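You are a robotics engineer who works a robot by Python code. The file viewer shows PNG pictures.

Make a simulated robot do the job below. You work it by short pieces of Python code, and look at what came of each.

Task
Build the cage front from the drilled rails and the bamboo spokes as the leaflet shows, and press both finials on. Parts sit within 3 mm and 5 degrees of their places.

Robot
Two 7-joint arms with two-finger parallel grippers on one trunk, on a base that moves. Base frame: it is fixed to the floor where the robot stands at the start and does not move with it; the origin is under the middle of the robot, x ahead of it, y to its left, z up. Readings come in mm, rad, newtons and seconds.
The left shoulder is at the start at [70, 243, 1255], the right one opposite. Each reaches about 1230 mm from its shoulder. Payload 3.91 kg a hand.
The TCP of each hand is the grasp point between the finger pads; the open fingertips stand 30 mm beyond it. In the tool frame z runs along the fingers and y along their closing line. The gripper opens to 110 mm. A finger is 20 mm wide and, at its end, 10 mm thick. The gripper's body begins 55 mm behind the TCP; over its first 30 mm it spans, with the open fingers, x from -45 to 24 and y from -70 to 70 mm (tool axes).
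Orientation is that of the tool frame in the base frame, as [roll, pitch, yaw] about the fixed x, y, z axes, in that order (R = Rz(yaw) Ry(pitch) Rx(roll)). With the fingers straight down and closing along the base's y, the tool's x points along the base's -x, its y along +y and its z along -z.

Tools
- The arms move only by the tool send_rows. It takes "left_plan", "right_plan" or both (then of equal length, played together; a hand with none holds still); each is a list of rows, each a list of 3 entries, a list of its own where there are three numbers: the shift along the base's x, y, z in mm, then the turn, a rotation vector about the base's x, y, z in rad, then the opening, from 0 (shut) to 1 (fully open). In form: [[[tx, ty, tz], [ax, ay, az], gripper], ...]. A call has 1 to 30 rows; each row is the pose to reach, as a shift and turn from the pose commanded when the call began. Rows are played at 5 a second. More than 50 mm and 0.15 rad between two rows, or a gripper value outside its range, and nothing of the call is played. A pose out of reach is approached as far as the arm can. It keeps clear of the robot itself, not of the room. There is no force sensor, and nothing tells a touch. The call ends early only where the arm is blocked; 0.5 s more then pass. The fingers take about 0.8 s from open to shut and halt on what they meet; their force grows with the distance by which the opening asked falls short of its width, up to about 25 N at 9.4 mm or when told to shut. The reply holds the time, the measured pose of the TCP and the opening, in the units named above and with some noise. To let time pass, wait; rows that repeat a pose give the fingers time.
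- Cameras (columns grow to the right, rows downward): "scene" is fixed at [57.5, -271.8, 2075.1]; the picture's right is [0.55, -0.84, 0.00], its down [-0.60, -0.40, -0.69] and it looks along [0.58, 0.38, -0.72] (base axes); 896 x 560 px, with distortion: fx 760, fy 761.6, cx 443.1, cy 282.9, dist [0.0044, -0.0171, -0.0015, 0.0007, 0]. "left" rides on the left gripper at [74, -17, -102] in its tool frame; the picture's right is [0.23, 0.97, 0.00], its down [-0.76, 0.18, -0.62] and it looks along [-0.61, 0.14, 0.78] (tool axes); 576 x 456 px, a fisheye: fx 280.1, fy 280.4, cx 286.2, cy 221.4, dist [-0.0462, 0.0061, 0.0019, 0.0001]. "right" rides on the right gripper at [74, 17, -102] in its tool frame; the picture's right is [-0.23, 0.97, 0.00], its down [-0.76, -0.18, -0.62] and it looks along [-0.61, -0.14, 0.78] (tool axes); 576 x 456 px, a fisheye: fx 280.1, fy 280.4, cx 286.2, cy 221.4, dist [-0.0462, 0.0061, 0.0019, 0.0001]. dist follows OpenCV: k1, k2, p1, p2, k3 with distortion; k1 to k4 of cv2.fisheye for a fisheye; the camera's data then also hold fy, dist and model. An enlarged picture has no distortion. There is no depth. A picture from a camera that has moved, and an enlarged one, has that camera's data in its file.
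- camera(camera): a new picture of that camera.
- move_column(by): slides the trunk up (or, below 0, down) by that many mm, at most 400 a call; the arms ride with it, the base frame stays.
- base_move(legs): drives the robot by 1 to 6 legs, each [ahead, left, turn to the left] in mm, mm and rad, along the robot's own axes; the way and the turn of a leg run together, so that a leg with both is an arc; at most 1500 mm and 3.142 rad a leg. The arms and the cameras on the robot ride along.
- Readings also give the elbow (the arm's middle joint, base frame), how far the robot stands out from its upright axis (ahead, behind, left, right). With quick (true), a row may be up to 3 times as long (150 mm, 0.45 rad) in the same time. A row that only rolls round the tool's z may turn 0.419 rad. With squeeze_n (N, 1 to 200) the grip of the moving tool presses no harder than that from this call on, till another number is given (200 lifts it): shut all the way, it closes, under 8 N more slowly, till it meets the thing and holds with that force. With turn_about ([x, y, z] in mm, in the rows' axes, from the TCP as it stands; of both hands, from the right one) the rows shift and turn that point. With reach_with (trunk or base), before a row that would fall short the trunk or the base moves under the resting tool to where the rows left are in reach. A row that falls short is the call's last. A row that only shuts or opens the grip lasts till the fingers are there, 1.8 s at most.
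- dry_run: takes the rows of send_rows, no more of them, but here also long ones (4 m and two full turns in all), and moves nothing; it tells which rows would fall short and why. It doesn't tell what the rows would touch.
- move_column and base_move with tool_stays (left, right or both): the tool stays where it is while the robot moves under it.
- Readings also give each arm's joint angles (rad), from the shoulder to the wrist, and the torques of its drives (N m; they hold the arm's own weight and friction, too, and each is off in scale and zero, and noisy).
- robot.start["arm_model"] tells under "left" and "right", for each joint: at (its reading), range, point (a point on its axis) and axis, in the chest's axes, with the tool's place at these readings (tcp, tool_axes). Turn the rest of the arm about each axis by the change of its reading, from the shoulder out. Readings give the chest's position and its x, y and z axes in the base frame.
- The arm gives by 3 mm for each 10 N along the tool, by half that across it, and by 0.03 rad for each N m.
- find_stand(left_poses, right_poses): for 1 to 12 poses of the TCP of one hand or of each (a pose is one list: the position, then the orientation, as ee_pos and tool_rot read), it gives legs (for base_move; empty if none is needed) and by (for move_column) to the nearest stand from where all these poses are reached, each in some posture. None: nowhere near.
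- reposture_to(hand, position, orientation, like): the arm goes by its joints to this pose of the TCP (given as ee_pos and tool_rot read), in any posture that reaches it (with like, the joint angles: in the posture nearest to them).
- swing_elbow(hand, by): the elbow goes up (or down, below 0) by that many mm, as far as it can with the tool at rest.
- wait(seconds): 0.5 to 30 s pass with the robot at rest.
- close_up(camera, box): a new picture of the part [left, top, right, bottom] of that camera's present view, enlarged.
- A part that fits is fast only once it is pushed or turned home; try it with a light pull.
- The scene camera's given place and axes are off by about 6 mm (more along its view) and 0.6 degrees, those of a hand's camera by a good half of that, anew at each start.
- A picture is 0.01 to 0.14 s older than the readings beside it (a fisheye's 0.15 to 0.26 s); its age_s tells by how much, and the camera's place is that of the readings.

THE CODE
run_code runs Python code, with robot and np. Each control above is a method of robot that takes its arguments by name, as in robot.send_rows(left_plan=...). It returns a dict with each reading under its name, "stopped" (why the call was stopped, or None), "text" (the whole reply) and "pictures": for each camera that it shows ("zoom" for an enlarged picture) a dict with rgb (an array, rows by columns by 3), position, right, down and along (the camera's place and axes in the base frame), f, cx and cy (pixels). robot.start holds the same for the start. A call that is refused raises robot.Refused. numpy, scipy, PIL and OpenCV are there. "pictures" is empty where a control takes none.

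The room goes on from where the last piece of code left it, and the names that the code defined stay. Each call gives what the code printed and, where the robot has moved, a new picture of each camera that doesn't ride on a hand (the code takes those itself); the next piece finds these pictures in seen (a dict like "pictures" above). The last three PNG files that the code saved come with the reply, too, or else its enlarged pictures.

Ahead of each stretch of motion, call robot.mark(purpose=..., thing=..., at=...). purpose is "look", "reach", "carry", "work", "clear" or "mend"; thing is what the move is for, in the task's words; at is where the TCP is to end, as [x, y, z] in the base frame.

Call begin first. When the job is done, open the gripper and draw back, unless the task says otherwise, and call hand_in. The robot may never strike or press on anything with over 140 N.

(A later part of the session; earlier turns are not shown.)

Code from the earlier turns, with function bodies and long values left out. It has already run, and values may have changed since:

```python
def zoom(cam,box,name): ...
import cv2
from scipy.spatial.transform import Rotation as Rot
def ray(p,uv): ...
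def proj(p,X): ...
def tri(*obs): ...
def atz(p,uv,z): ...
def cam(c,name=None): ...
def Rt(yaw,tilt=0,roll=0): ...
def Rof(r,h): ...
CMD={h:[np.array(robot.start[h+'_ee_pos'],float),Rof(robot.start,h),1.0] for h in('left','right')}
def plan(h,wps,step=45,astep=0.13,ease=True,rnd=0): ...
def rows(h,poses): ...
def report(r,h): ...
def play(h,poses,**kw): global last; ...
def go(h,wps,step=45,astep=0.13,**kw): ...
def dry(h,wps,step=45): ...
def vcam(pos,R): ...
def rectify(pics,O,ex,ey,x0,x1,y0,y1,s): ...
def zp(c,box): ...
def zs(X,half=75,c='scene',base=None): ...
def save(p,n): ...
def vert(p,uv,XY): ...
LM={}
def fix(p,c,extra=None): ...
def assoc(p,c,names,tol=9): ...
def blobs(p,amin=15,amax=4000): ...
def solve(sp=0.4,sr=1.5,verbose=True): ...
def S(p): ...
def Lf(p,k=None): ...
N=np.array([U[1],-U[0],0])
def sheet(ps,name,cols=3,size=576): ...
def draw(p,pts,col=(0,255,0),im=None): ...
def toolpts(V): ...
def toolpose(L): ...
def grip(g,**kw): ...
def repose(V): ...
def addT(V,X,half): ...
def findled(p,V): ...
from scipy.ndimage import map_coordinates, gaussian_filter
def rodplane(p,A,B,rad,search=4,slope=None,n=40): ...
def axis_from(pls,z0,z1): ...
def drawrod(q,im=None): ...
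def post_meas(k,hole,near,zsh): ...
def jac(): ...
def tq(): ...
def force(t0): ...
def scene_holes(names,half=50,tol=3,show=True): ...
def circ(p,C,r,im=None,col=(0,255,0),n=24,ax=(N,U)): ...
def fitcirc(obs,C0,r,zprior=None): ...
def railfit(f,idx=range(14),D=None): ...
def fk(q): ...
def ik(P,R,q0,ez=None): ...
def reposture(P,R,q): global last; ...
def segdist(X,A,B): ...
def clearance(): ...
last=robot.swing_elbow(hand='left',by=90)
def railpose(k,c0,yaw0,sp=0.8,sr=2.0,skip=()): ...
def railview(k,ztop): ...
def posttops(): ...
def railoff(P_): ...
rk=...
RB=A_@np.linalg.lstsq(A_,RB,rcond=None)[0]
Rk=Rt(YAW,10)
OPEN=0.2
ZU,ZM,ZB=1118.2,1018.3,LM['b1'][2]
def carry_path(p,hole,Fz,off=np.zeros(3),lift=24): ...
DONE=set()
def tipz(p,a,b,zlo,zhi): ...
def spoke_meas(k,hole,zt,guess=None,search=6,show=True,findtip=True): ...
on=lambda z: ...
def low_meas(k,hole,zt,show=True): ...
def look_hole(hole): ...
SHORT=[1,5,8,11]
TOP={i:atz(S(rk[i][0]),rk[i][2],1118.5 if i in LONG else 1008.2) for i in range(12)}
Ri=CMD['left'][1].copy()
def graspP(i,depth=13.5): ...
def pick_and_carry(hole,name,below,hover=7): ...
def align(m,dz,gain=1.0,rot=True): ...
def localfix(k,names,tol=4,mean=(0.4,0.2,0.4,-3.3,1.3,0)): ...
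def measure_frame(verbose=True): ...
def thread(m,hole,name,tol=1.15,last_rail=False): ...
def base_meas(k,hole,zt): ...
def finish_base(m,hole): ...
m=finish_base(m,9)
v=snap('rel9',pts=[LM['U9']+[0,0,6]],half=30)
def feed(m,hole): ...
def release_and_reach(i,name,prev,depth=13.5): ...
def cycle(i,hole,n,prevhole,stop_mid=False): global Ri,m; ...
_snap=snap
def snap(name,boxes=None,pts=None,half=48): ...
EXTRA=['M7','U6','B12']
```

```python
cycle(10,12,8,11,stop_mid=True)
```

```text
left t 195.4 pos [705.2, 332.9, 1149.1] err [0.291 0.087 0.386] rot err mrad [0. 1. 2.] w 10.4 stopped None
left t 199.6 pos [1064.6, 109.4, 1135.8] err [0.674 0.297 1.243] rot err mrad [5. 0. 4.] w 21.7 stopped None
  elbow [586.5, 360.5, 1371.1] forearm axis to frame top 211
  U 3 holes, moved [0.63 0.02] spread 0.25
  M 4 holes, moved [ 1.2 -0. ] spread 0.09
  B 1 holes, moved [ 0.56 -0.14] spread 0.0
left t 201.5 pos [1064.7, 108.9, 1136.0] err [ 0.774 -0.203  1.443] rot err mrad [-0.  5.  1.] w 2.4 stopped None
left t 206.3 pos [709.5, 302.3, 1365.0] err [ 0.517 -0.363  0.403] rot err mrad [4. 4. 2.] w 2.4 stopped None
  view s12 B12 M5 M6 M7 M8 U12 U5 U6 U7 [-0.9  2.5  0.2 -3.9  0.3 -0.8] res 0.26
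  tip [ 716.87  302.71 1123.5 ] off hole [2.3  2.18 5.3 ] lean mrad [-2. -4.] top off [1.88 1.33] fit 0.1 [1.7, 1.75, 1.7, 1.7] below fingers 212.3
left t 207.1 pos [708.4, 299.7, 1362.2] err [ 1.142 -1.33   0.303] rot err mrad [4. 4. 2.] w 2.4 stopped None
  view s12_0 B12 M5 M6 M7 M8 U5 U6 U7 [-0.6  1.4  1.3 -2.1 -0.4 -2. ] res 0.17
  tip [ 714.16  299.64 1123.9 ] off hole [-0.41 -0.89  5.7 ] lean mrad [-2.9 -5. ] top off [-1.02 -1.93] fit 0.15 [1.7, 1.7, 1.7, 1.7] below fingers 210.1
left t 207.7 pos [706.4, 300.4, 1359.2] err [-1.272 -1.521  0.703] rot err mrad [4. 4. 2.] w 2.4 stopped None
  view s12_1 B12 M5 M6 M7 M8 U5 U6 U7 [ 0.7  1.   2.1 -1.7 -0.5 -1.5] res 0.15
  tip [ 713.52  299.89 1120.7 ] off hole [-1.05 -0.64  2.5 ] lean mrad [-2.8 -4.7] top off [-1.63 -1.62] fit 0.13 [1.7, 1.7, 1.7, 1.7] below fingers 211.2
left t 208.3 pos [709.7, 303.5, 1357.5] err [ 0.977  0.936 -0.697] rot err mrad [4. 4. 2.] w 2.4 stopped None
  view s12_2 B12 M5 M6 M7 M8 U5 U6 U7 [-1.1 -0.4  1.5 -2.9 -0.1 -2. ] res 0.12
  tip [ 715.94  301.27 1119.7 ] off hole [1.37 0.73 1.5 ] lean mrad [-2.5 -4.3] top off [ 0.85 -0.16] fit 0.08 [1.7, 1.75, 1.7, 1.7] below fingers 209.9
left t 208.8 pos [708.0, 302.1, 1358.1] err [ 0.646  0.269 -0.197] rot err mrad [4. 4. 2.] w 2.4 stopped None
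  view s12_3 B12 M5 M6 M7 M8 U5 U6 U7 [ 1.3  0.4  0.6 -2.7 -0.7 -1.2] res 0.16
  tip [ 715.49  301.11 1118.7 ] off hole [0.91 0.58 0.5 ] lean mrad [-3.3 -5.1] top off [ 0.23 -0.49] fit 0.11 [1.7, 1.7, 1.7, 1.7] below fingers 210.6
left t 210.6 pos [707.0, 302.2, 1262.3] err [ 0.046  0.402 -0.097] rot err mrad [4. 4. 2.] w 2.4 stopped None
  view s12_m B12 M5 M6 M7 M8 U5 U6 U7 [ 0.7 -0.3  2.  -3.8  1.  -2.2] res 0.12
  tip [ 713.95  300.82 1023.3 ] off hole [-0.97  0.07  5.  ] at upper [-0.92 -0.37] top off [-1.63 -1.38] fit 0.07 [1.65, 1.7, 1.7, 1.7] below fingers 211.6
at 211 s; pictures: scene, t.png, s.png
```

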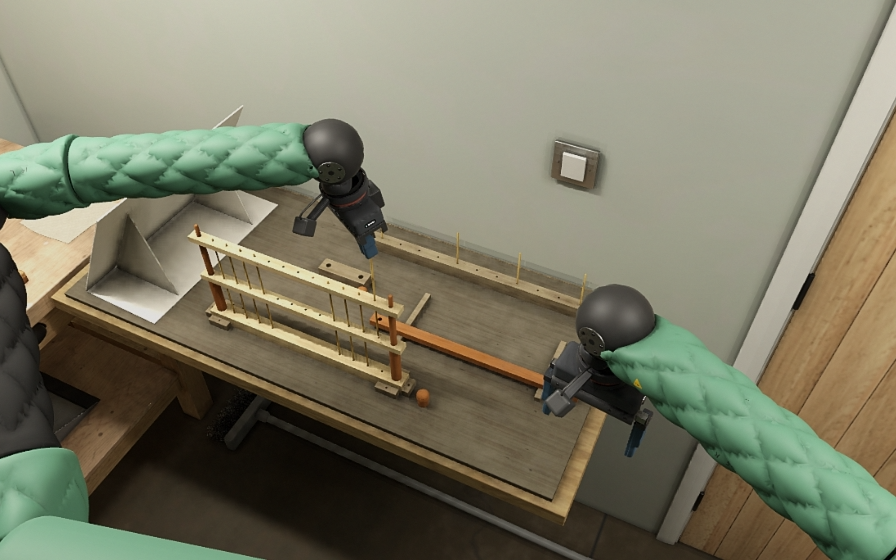

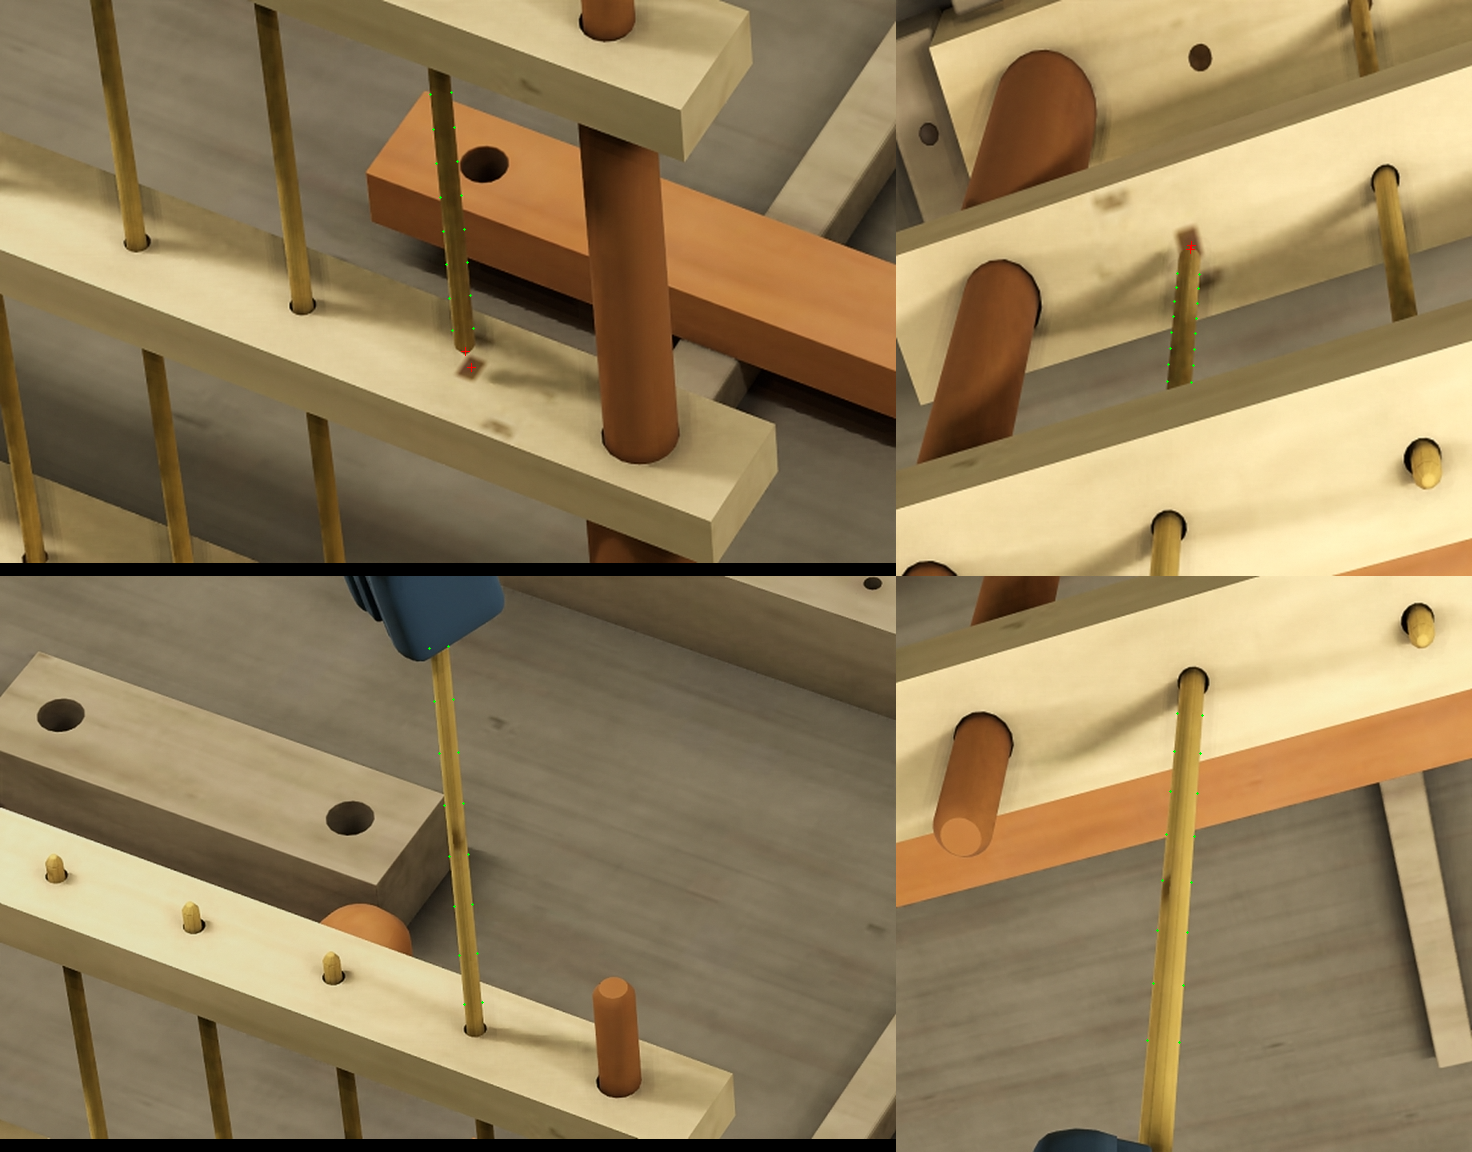

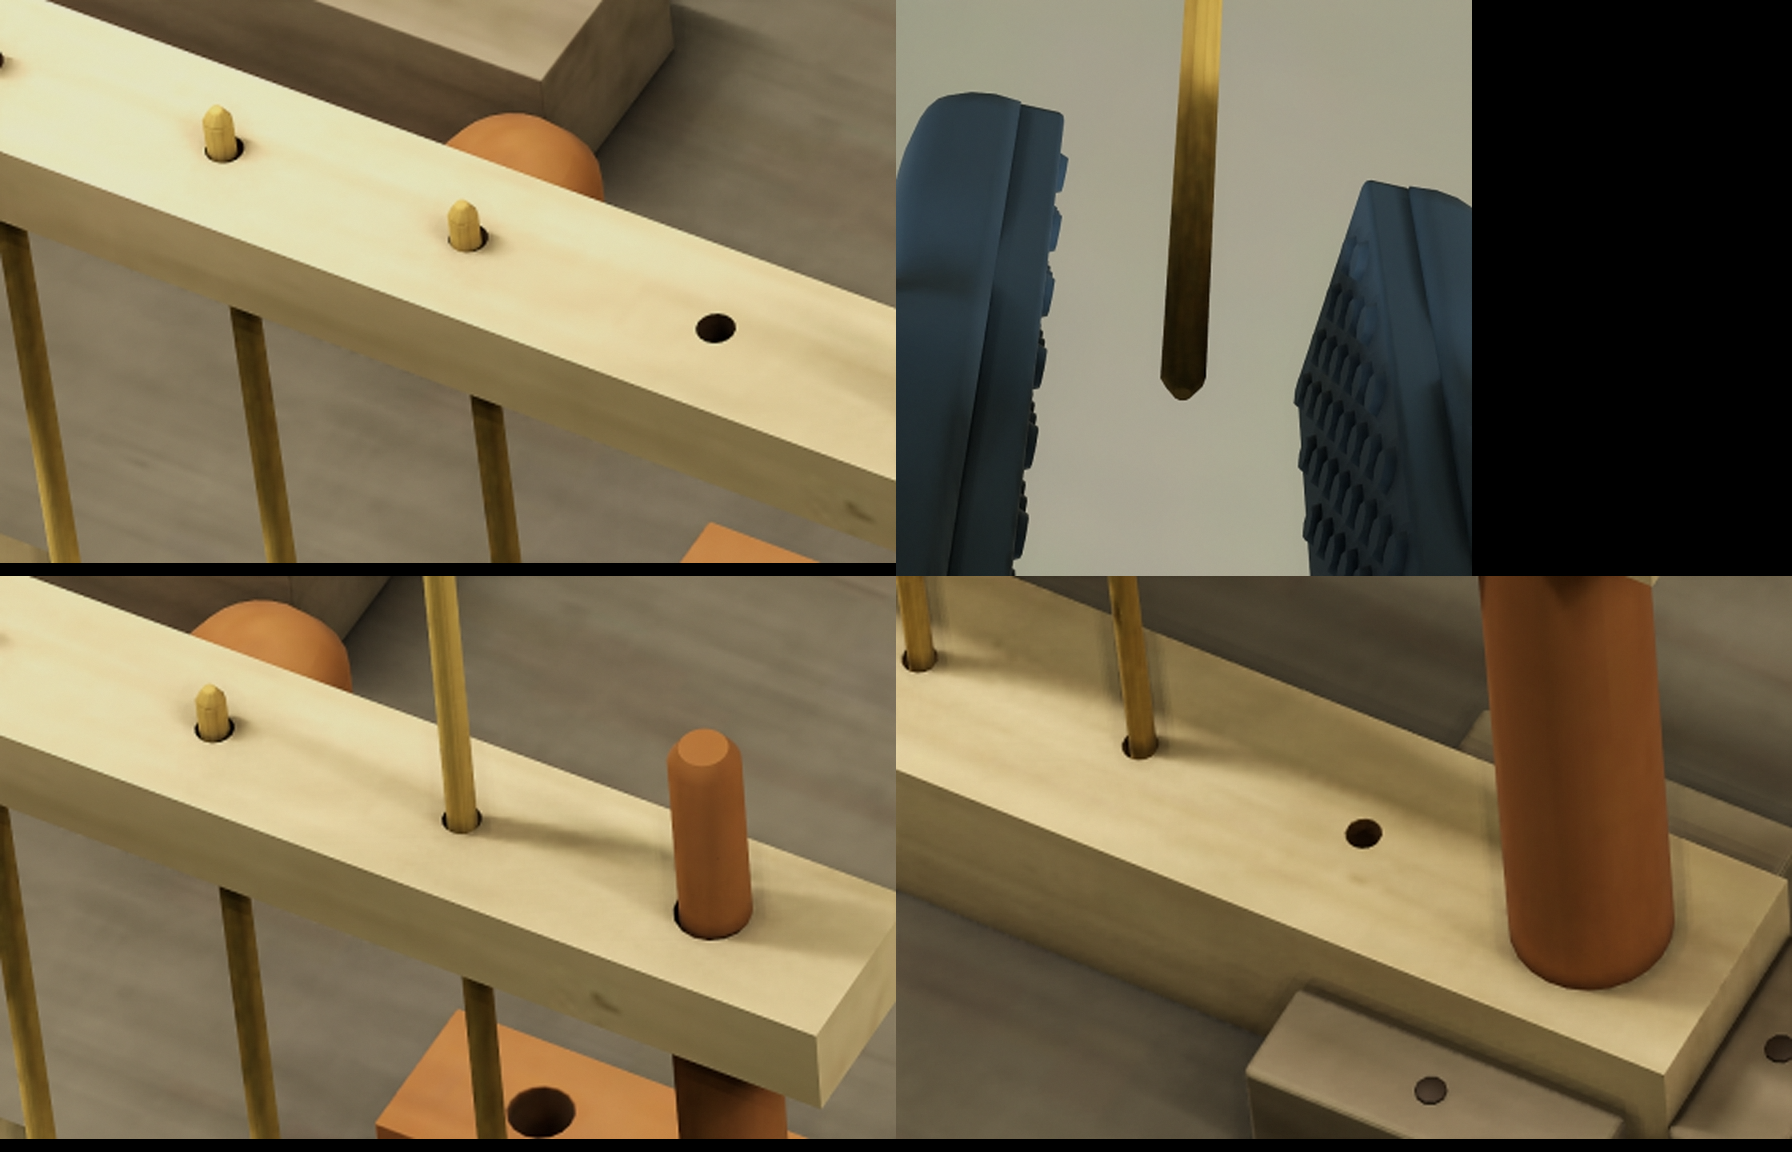

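```python
measure_frame();m=low_meas('s12_mm',12,ZM+5,show=False)
t0=tq();p=CMD['left'][0].copy();d=(m['H']-m['tip'])*[.6,.6,0]
go('left',[(p+d+[0,0,-3],None,None,3),(p+d+[0,0,-10],None,None,3)]);force(t0)
v=snap('p12',pts=[LM['M12']+[0,0,5]],half=20)
sheet([zs(LM['M12']+[0,0,3],22),v['T'][0]],'s',2)
```

```text
U 3 holes, moved [-0.27 -0.09] spread 0.08
  M 4 holes, moved [-0.22 -0.07] spread 0.04
  B 1 holes, moved [-0.   -0.04] spread 0.0
  view s12_mm B12 M5 M6 M7 M8 U5 U6 U7 [ 0.5 -0.4  1.9 -3.7  0.3 -1.3] res 0.11
  tip [ 713.85  300.74 1023.3 ] off hole [-0.85  0.06  5.  ] at upper [-0.75 -0.37] top off [-1.51 -1.43] fit 0.07 [1.65, 1.7, 1.7, 1.7] below fingers 211.5
left t 211.7 pos [707.7, 302.0, 1251.7] err [ 0.235  0.239 -0.697] rot err mrad [3. 2. 2.] w 2.4 stopped None
  dtorque [-0.51 -0.24 -0.14  0.46  0.   -0.03  0.08] hand pushes with ~ [-0.2 -0.1 -0.5]
at 212 s; pictures: scene, s.png
```

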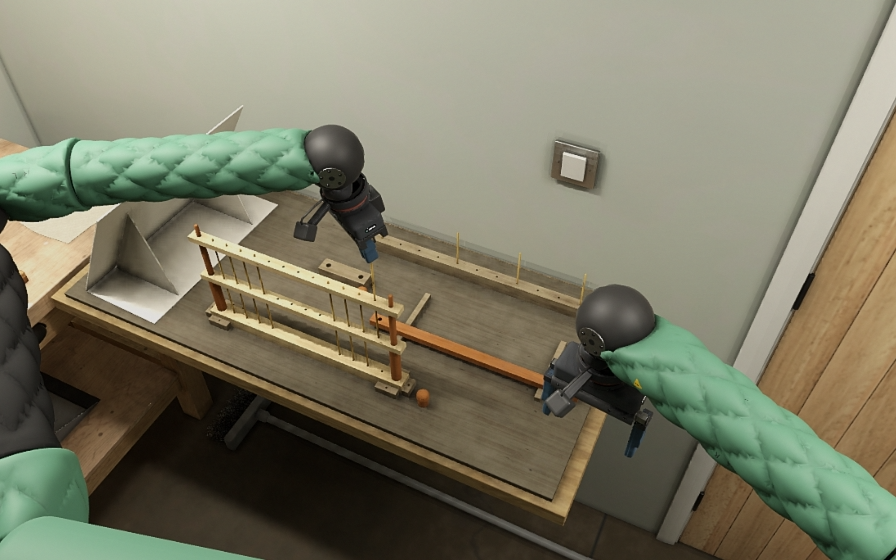

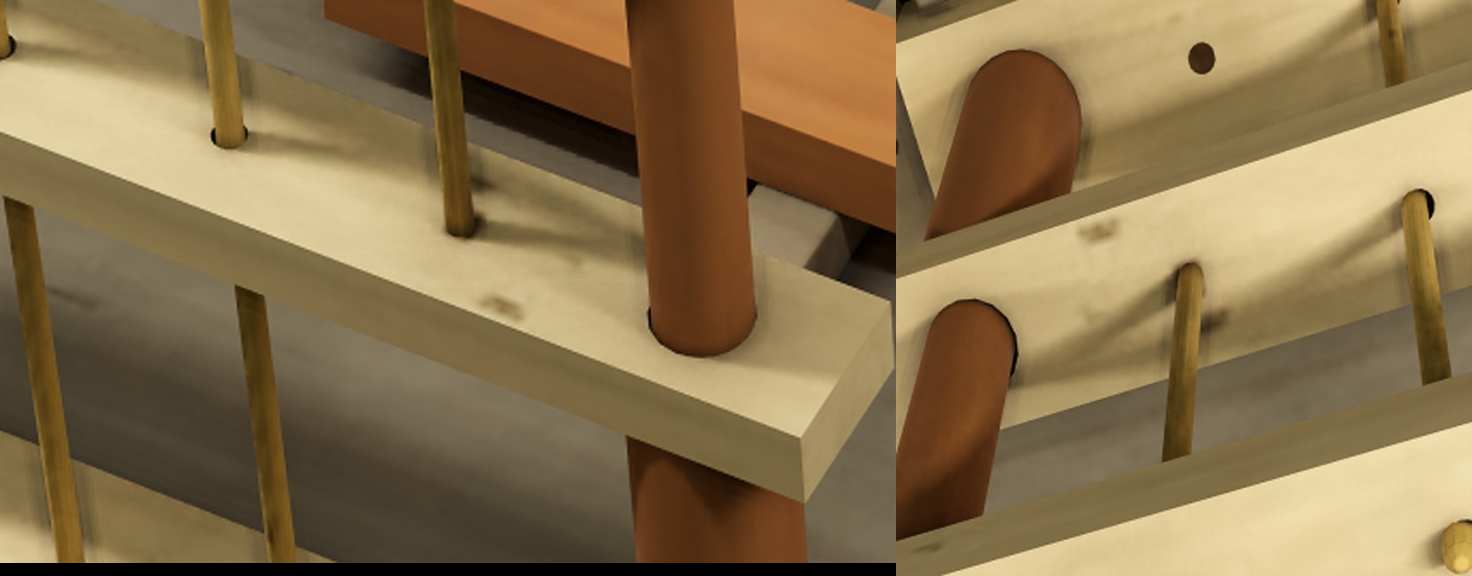

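```python
p=CMD['left'][0].copy();d=np.array([0.5,0.7,0]);dzb=1013.0-ZB
go('left',[(p+[0,0,-8],None,None,8),(p+d+[0,0,-dzb+10],None,None,25),(p+d+[0,0,-dzb+4],None,None,8)])
m=finish_base(base_meas('s12_b',12,ZB+4),12);sheet(look_hole(12),'s',2)
```

```text
left t 213.4 pos [708.5, 302.3, 1161.0] err [ 0.535 -0.161 -1.227] rot err mrad [4. 4. 2.] w 2.4 stopped None
  view s12_b M5 M6 M7 M8 U7 [ 0.3  0.6  0.7 -1.5  0.5 -0.5] res 0.07
  tip [715.22 300.91 934.03] off hole [ 0.98  0.59 15.2 ] at middle [0.77 0.4 ] top off [0.48 0.15] fit 0.07 [1.65, 1.7, 1.65, 1.65] below fingers 198.3
left t 214.4 pos [706.9, 302.4, 1152.2] err [-1.065 -0.061  0.471] rot err mrad [3. 2. 2.] w 2.4 stopped None
at 214 s; pictures: scene, t.png, s.png
```

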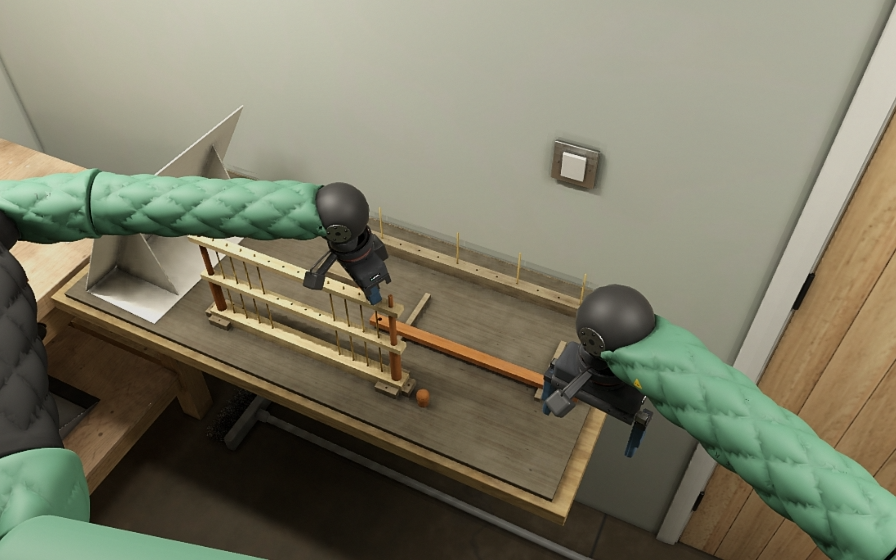

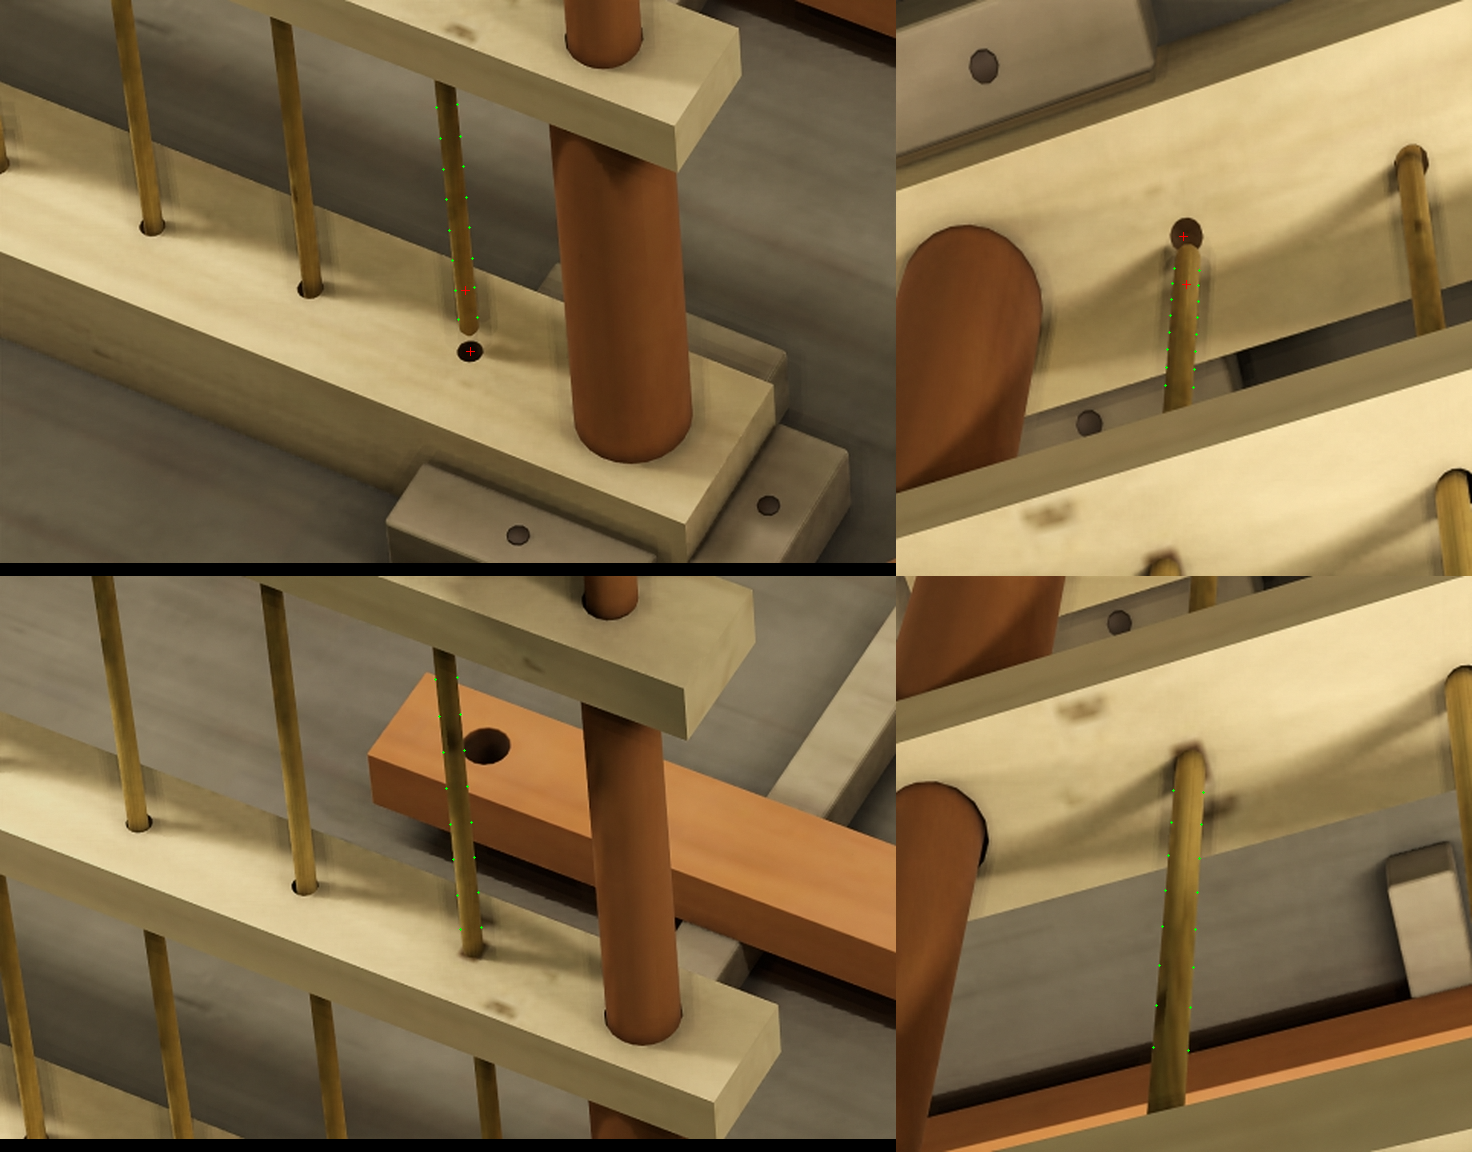

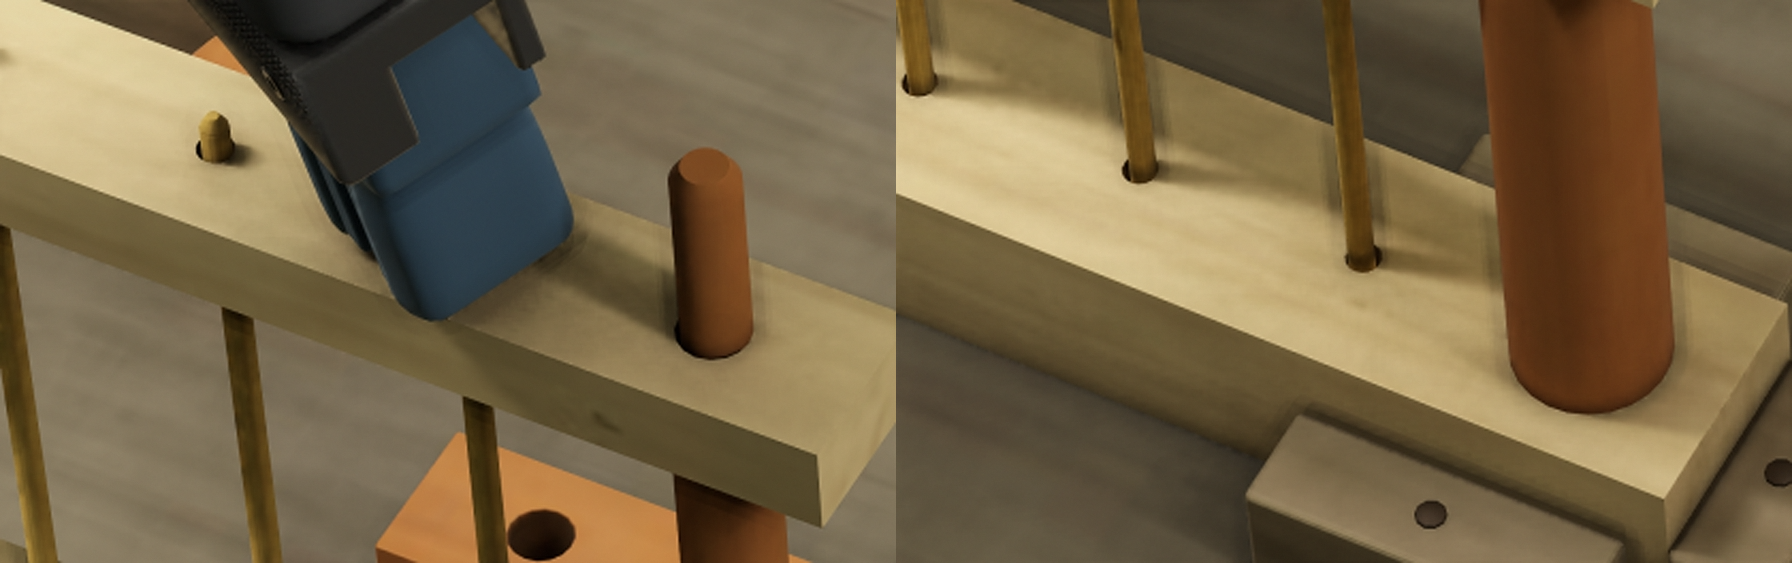

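```python
def graspP(i,depth=13.5):
    d=TOP[i]-RB[i];d/=np.linalg.norm(d);return TOP[i]-d*depth-Rk@[3.0 if i in SHORT else 0,0,30]
def tipz(p,a,b,zlo,zhi):
    zsr=np.arange(zlo,zhi,0.1);Ps=a+(b-a)*((zsr-a[2])/(b[2]-a[2]))[:,None];uv=proj(p,Ps)
    im=cv2.GaussianBlur(p['rgb'],(0,0),1).astype(np.float32);c=np.stack([map_coordinates(im[...,i],[uv[:,1],uv[:,0]],order=1) for i in range(3)],1)
    yel=((c[:,1]-c[:,2])/(c[:,1]+c[:,2]+20)>0.245)&(c[:,1]>45)&(c[:,0]<c[:,1]*1.45)
    sc=[(~yel[:k]).sum()+yel[k:].sum() for k in range(len(zsr))]
    return zsr[int(np.argmax(sc))]
DONE.add(12);EXTRA=[]
Ri=Rot.from_matrix(np.stack([Ri,CMD['left'][1]])).mean().as_matrix()
v=release_and_reach(1,'short spoke 1','long spoke 8',depth=9.5)
measure_frame()
for z in(1007,1008.2,1009.5):
    print(z,v['R'].T@(atz(S(rk[1][0]),rk[1][2],z)-v['pos']))
sheet([look_hole(12)[0],draw(Lf(v['T'][0]),[TOP[1]]),draw(S(v['S'][0]),[TOP[1]]+[v['pos']+v['R']@[sx*9.7,sy*12,30] for sx in(1,-1) for sy in(1,-1)])],'s',2)
```

```text
left t 215.5 pos [707.3, 302.3, 1151.9] err [-0.665 -0.161  0.171] rot err mrad [ 2.  5. -0.] w 10.5 stopped None
left t 219.0 pos [1010.4, 516.1, 1029.4] err [ 1.402 -1.67   0.618] rot err mrad [-1. -1. -0.] w 21.5 stopped None
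  elbow [477.4, 592.2, 1318.6] forearm axis to frame top 131
  U 3 holes, moved [0.34 0.12] spread 0.05
  M 4 holes, moved [0.22 0.04] spread 0.08
1007 [ 1.165  2.798 22.538]
1008.2 [ 2.135  2.151 21.148]
1009.5 [ 3.113  1.304 19.656]
at 219 s; pictures: scene, s.png
```

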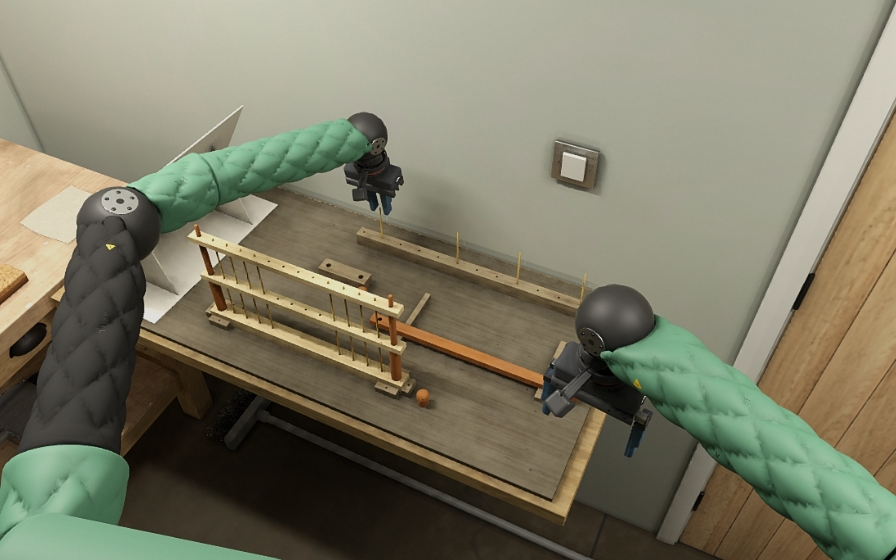

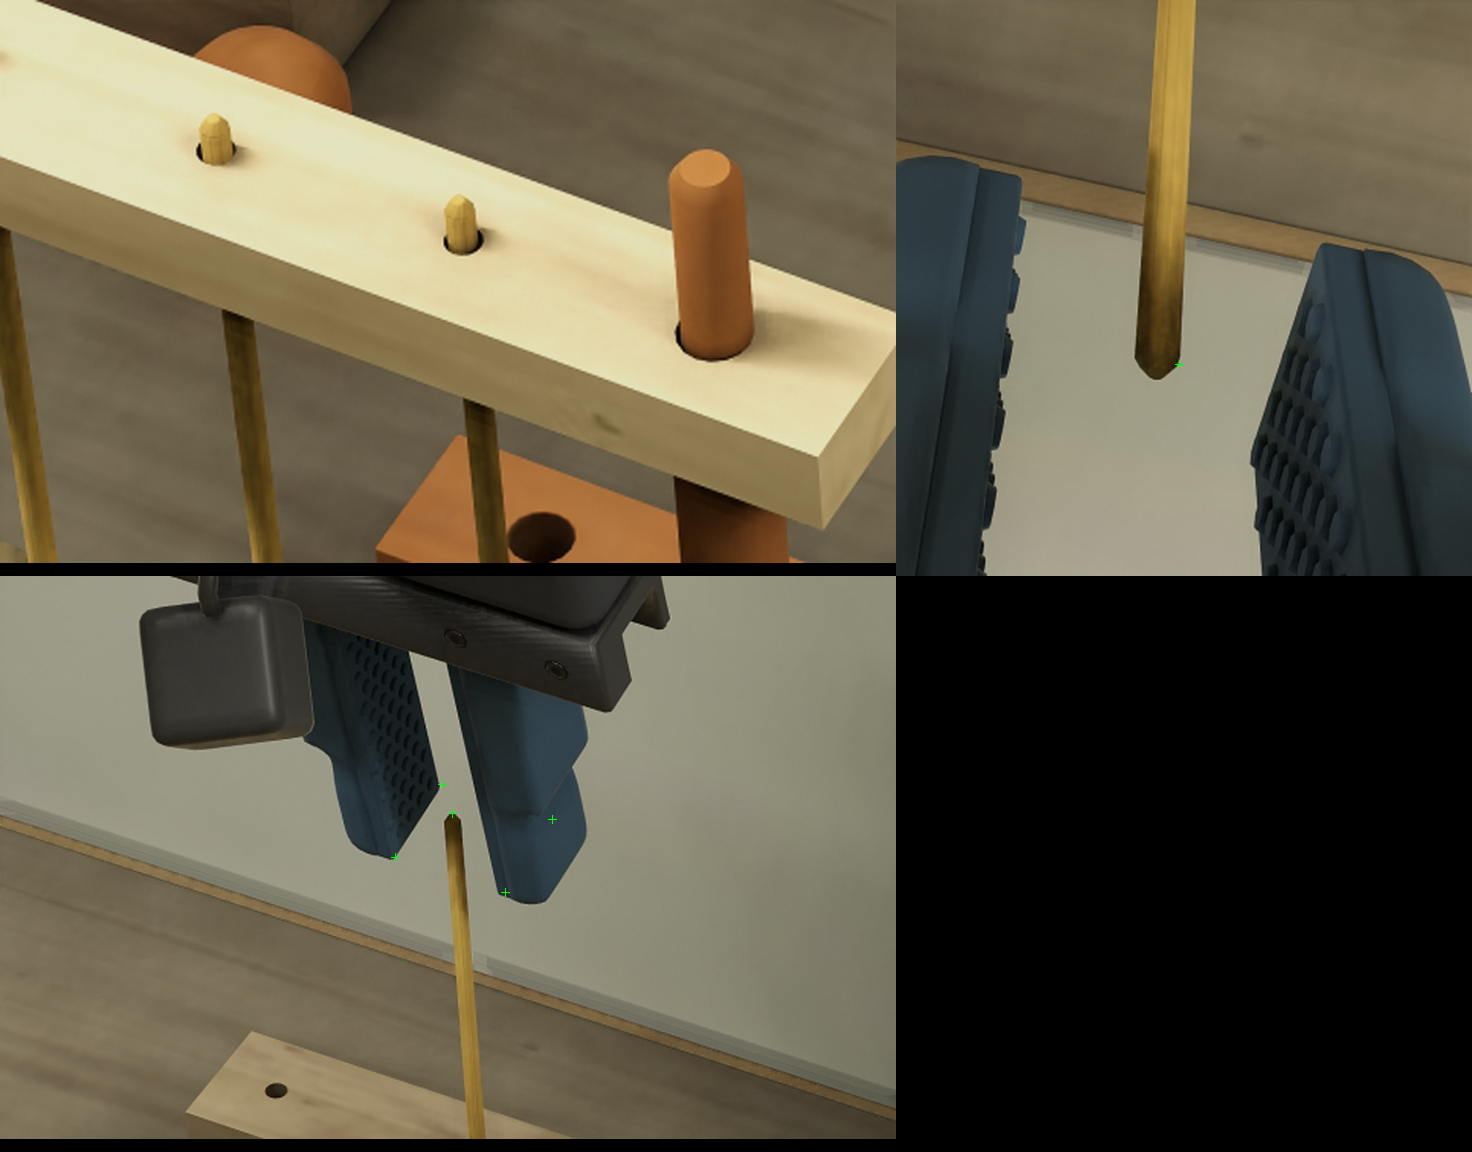

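```python
def pick_and_carry(hole,name,below,hover=7,xoff=0):
    p=CMD['left'][0].copy();grip(0.0,squeeze_n=8)
    assert last['left_width']>1.2,'nothing held'
    W,tgt=carry_path(p,hole,ZU+below+hover,off=-Ri@[xoff,0,0]*[1,1,0],lift=27)
    robot.mark(purpose='carry',thing=name,at=(tgt-[0,0,below+hover-4]).tolist())
    go('left',W)
    return spoke_meas('s%d'%hole,hole,ZU+hover)
EXTRA=['M7']
m=pick_and_carry(5,'short spoke 1',104,hover=8,xoff=3)
```

```text
left t 221.0 pos [1009.3, 517.6, 1029.4] err [ 0.302 -0.17   0.618] rot err mrad [ 1. -2.  0.] w 2.4 stopped None
left t 224.5 pos [683.3, 517.3, 1260.1] err [0.45  0.906 0.503] rot err mrad [-4.  3. -1.] w 2.4 stopped None
  view s5 M6 M7 M8 U5 U6 [ 0.5 -1.1  1.6 -1.8  1.   0.4] res 0.05
  tip [ 686.17  514.81 1126.8 ] off hole [ 0.45 -0.57  8.6 ] lean mrad [-17.5   6.9] top off [-1.37  0.15] fit 0.03 [1.65, 1.65, 1.7, 1.75] below fingers 105.5
at 225 s; pictures: scene, t.png
```

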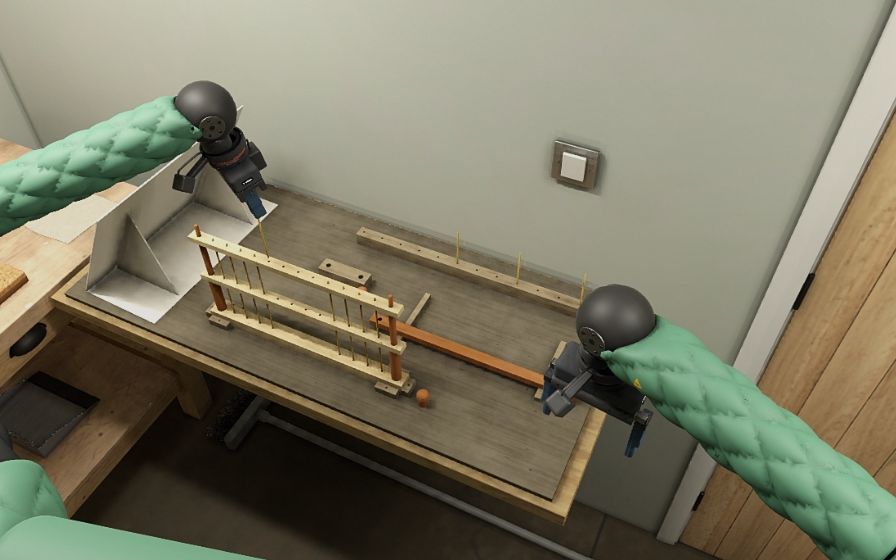

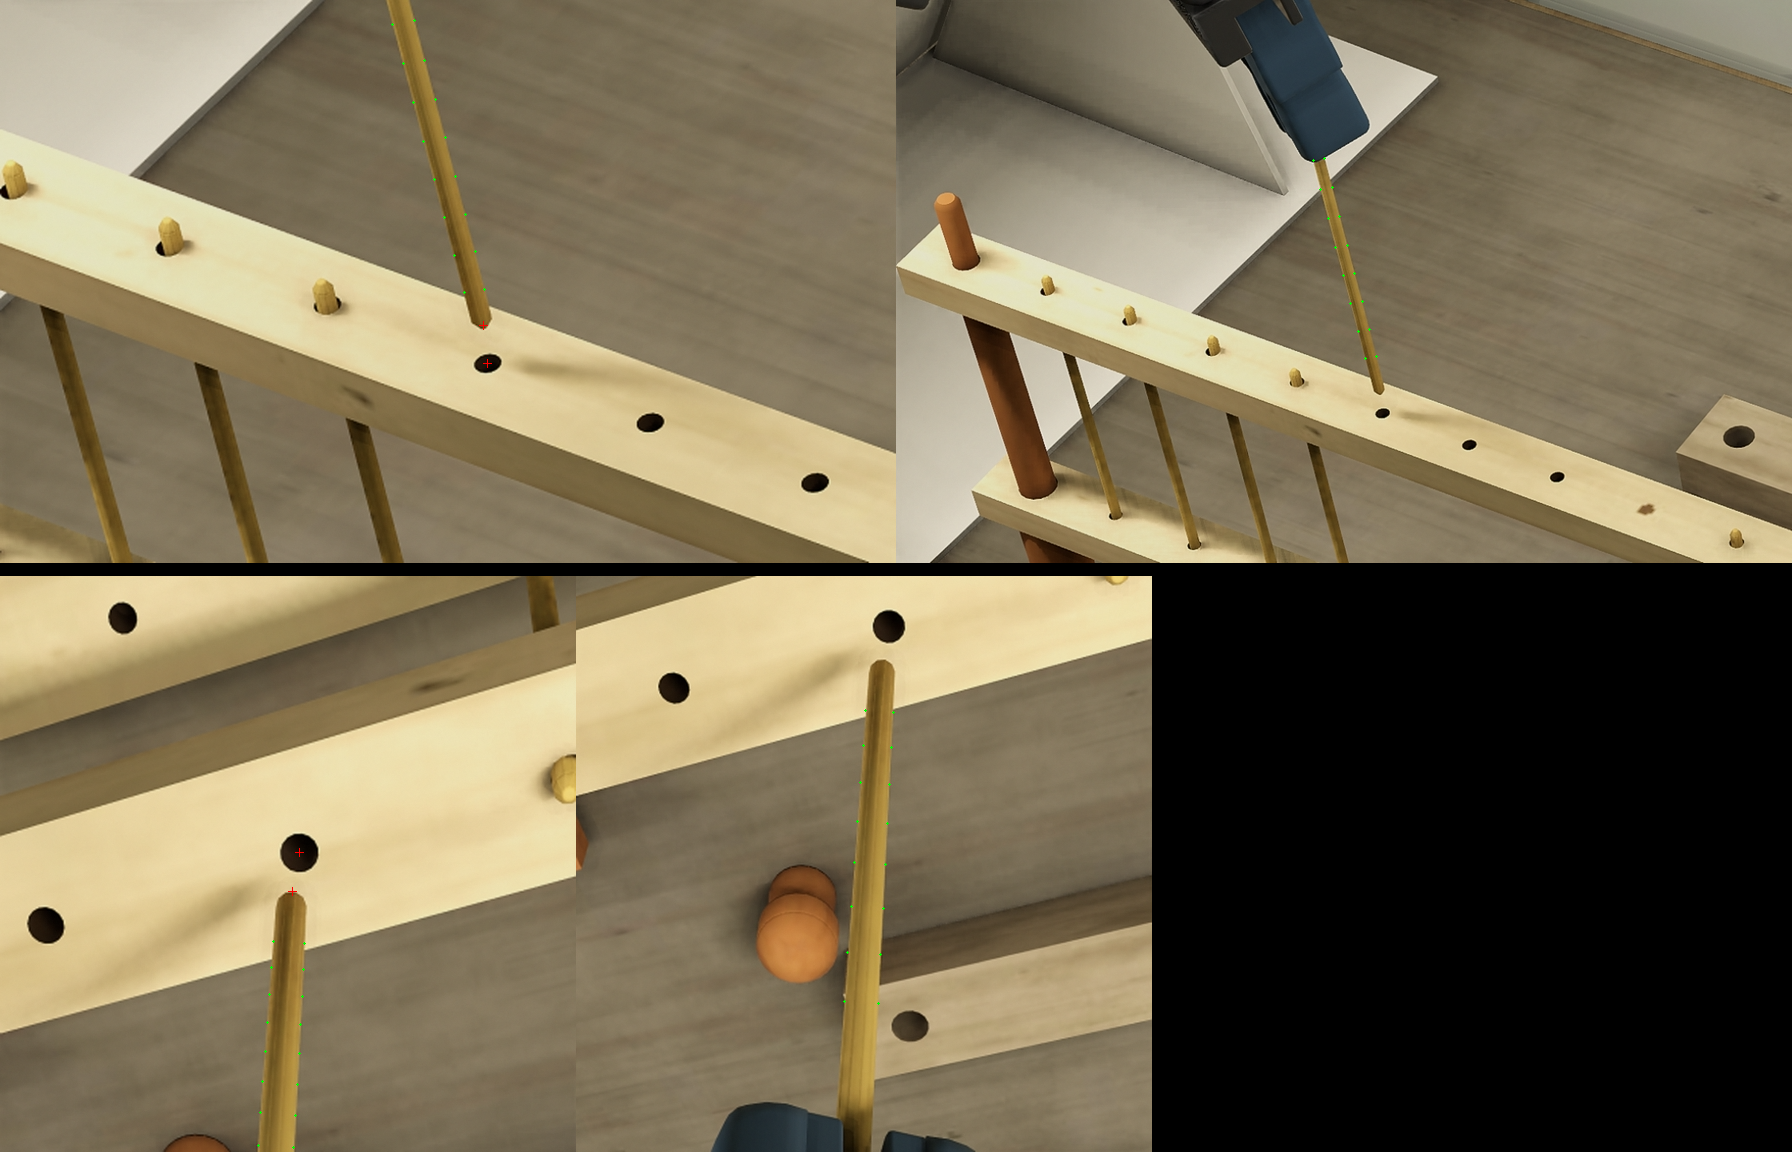

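```python
def seat_short(m,hole):
    p=CMD['left'][0].copy();d=(m['H']-m['tip'])*[.5,.5,0]
    go('left',[(p+d-[0,0,m['F'][2]-1121.0],None,None,4)])
    v=snap('q%d'%hole,pts=[LM['M%d'%hole]+[0,0,5]],half=20)
    return [zs(LM['U%d'%hole]+[0,0,3],25),zs(LM['M%d'%hole]+[0,0,3],22),v['T'][0]]
m=thread(m,5,'short spoke 1');sheet(seat_short(m,5),'s',2)
```

```text
left t 225.4 pos [685.3, 516.0, 1253.2] err [ 1.394 -0.271 -0.42 ] rot err mrad [-1. -2. -2.] w 2.4 stopped None
  view s5_0 M6 M7 M8 U6 [ 0.   0.   0.2 -1.5  1.7  0.8] res 0.04
  tip [ 687.33  515.42 1119.7 ] off hole [1.6  0.04 1.5 ] lean mrad [-13.5   0.7] top off [0.2  0.11] fit 0.04 [1.65, 1.65, 1.7, 1.7] below fingers 104.2
left t 225.8 pos [685.4, 516.2, 1253.7] err [ 1.831  0.036 -0.033] rot err mrad [ 1.  0. -3.] w 2.4 stopped None
  view s5_1 M6 M7 M8 U6 [ -0.4  -0.2  -0.2  -3.3 -10.7   0.9] res 0.05
  tip [ 685.56  515.76 1120.5 ] off hole [-0.16  0.37  2.3 ] lean mrad [-4.3 -1. ] top off [-0.6   0.27] fit 0.03 [1.65, 1.65, 1.7, 1.7] below fingers 103.5
left t 227.7 pos [684.3, 516.7, 1154.8] err [ 0.468  0.762 -1.233] rot err mrad [ 4.  3. -2.] w 2.4 stopped None
  view s5_m M5 M6 M7 M8 [ 0.4 -0.9  1.3 -4.6  1.3 -0.6] res 0.03
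  tip [ 685.98  515.3  1029.9 ] off hole [-0.02 -0.25 11.6 ] at upper [-0.56 -0.13] top off [-0.91 -0.29] fit 0.0 [1.6, 1.65] below fingers 96.7
left t 228.5 pos [684.0, 515.3, 1149.2] err [ 0.156 -0.762 -1.233] rot err mrad [ 4.  3. -2.] w 2.4 stopped None
at 228 s; pictures: scene, t.png, s.png
```

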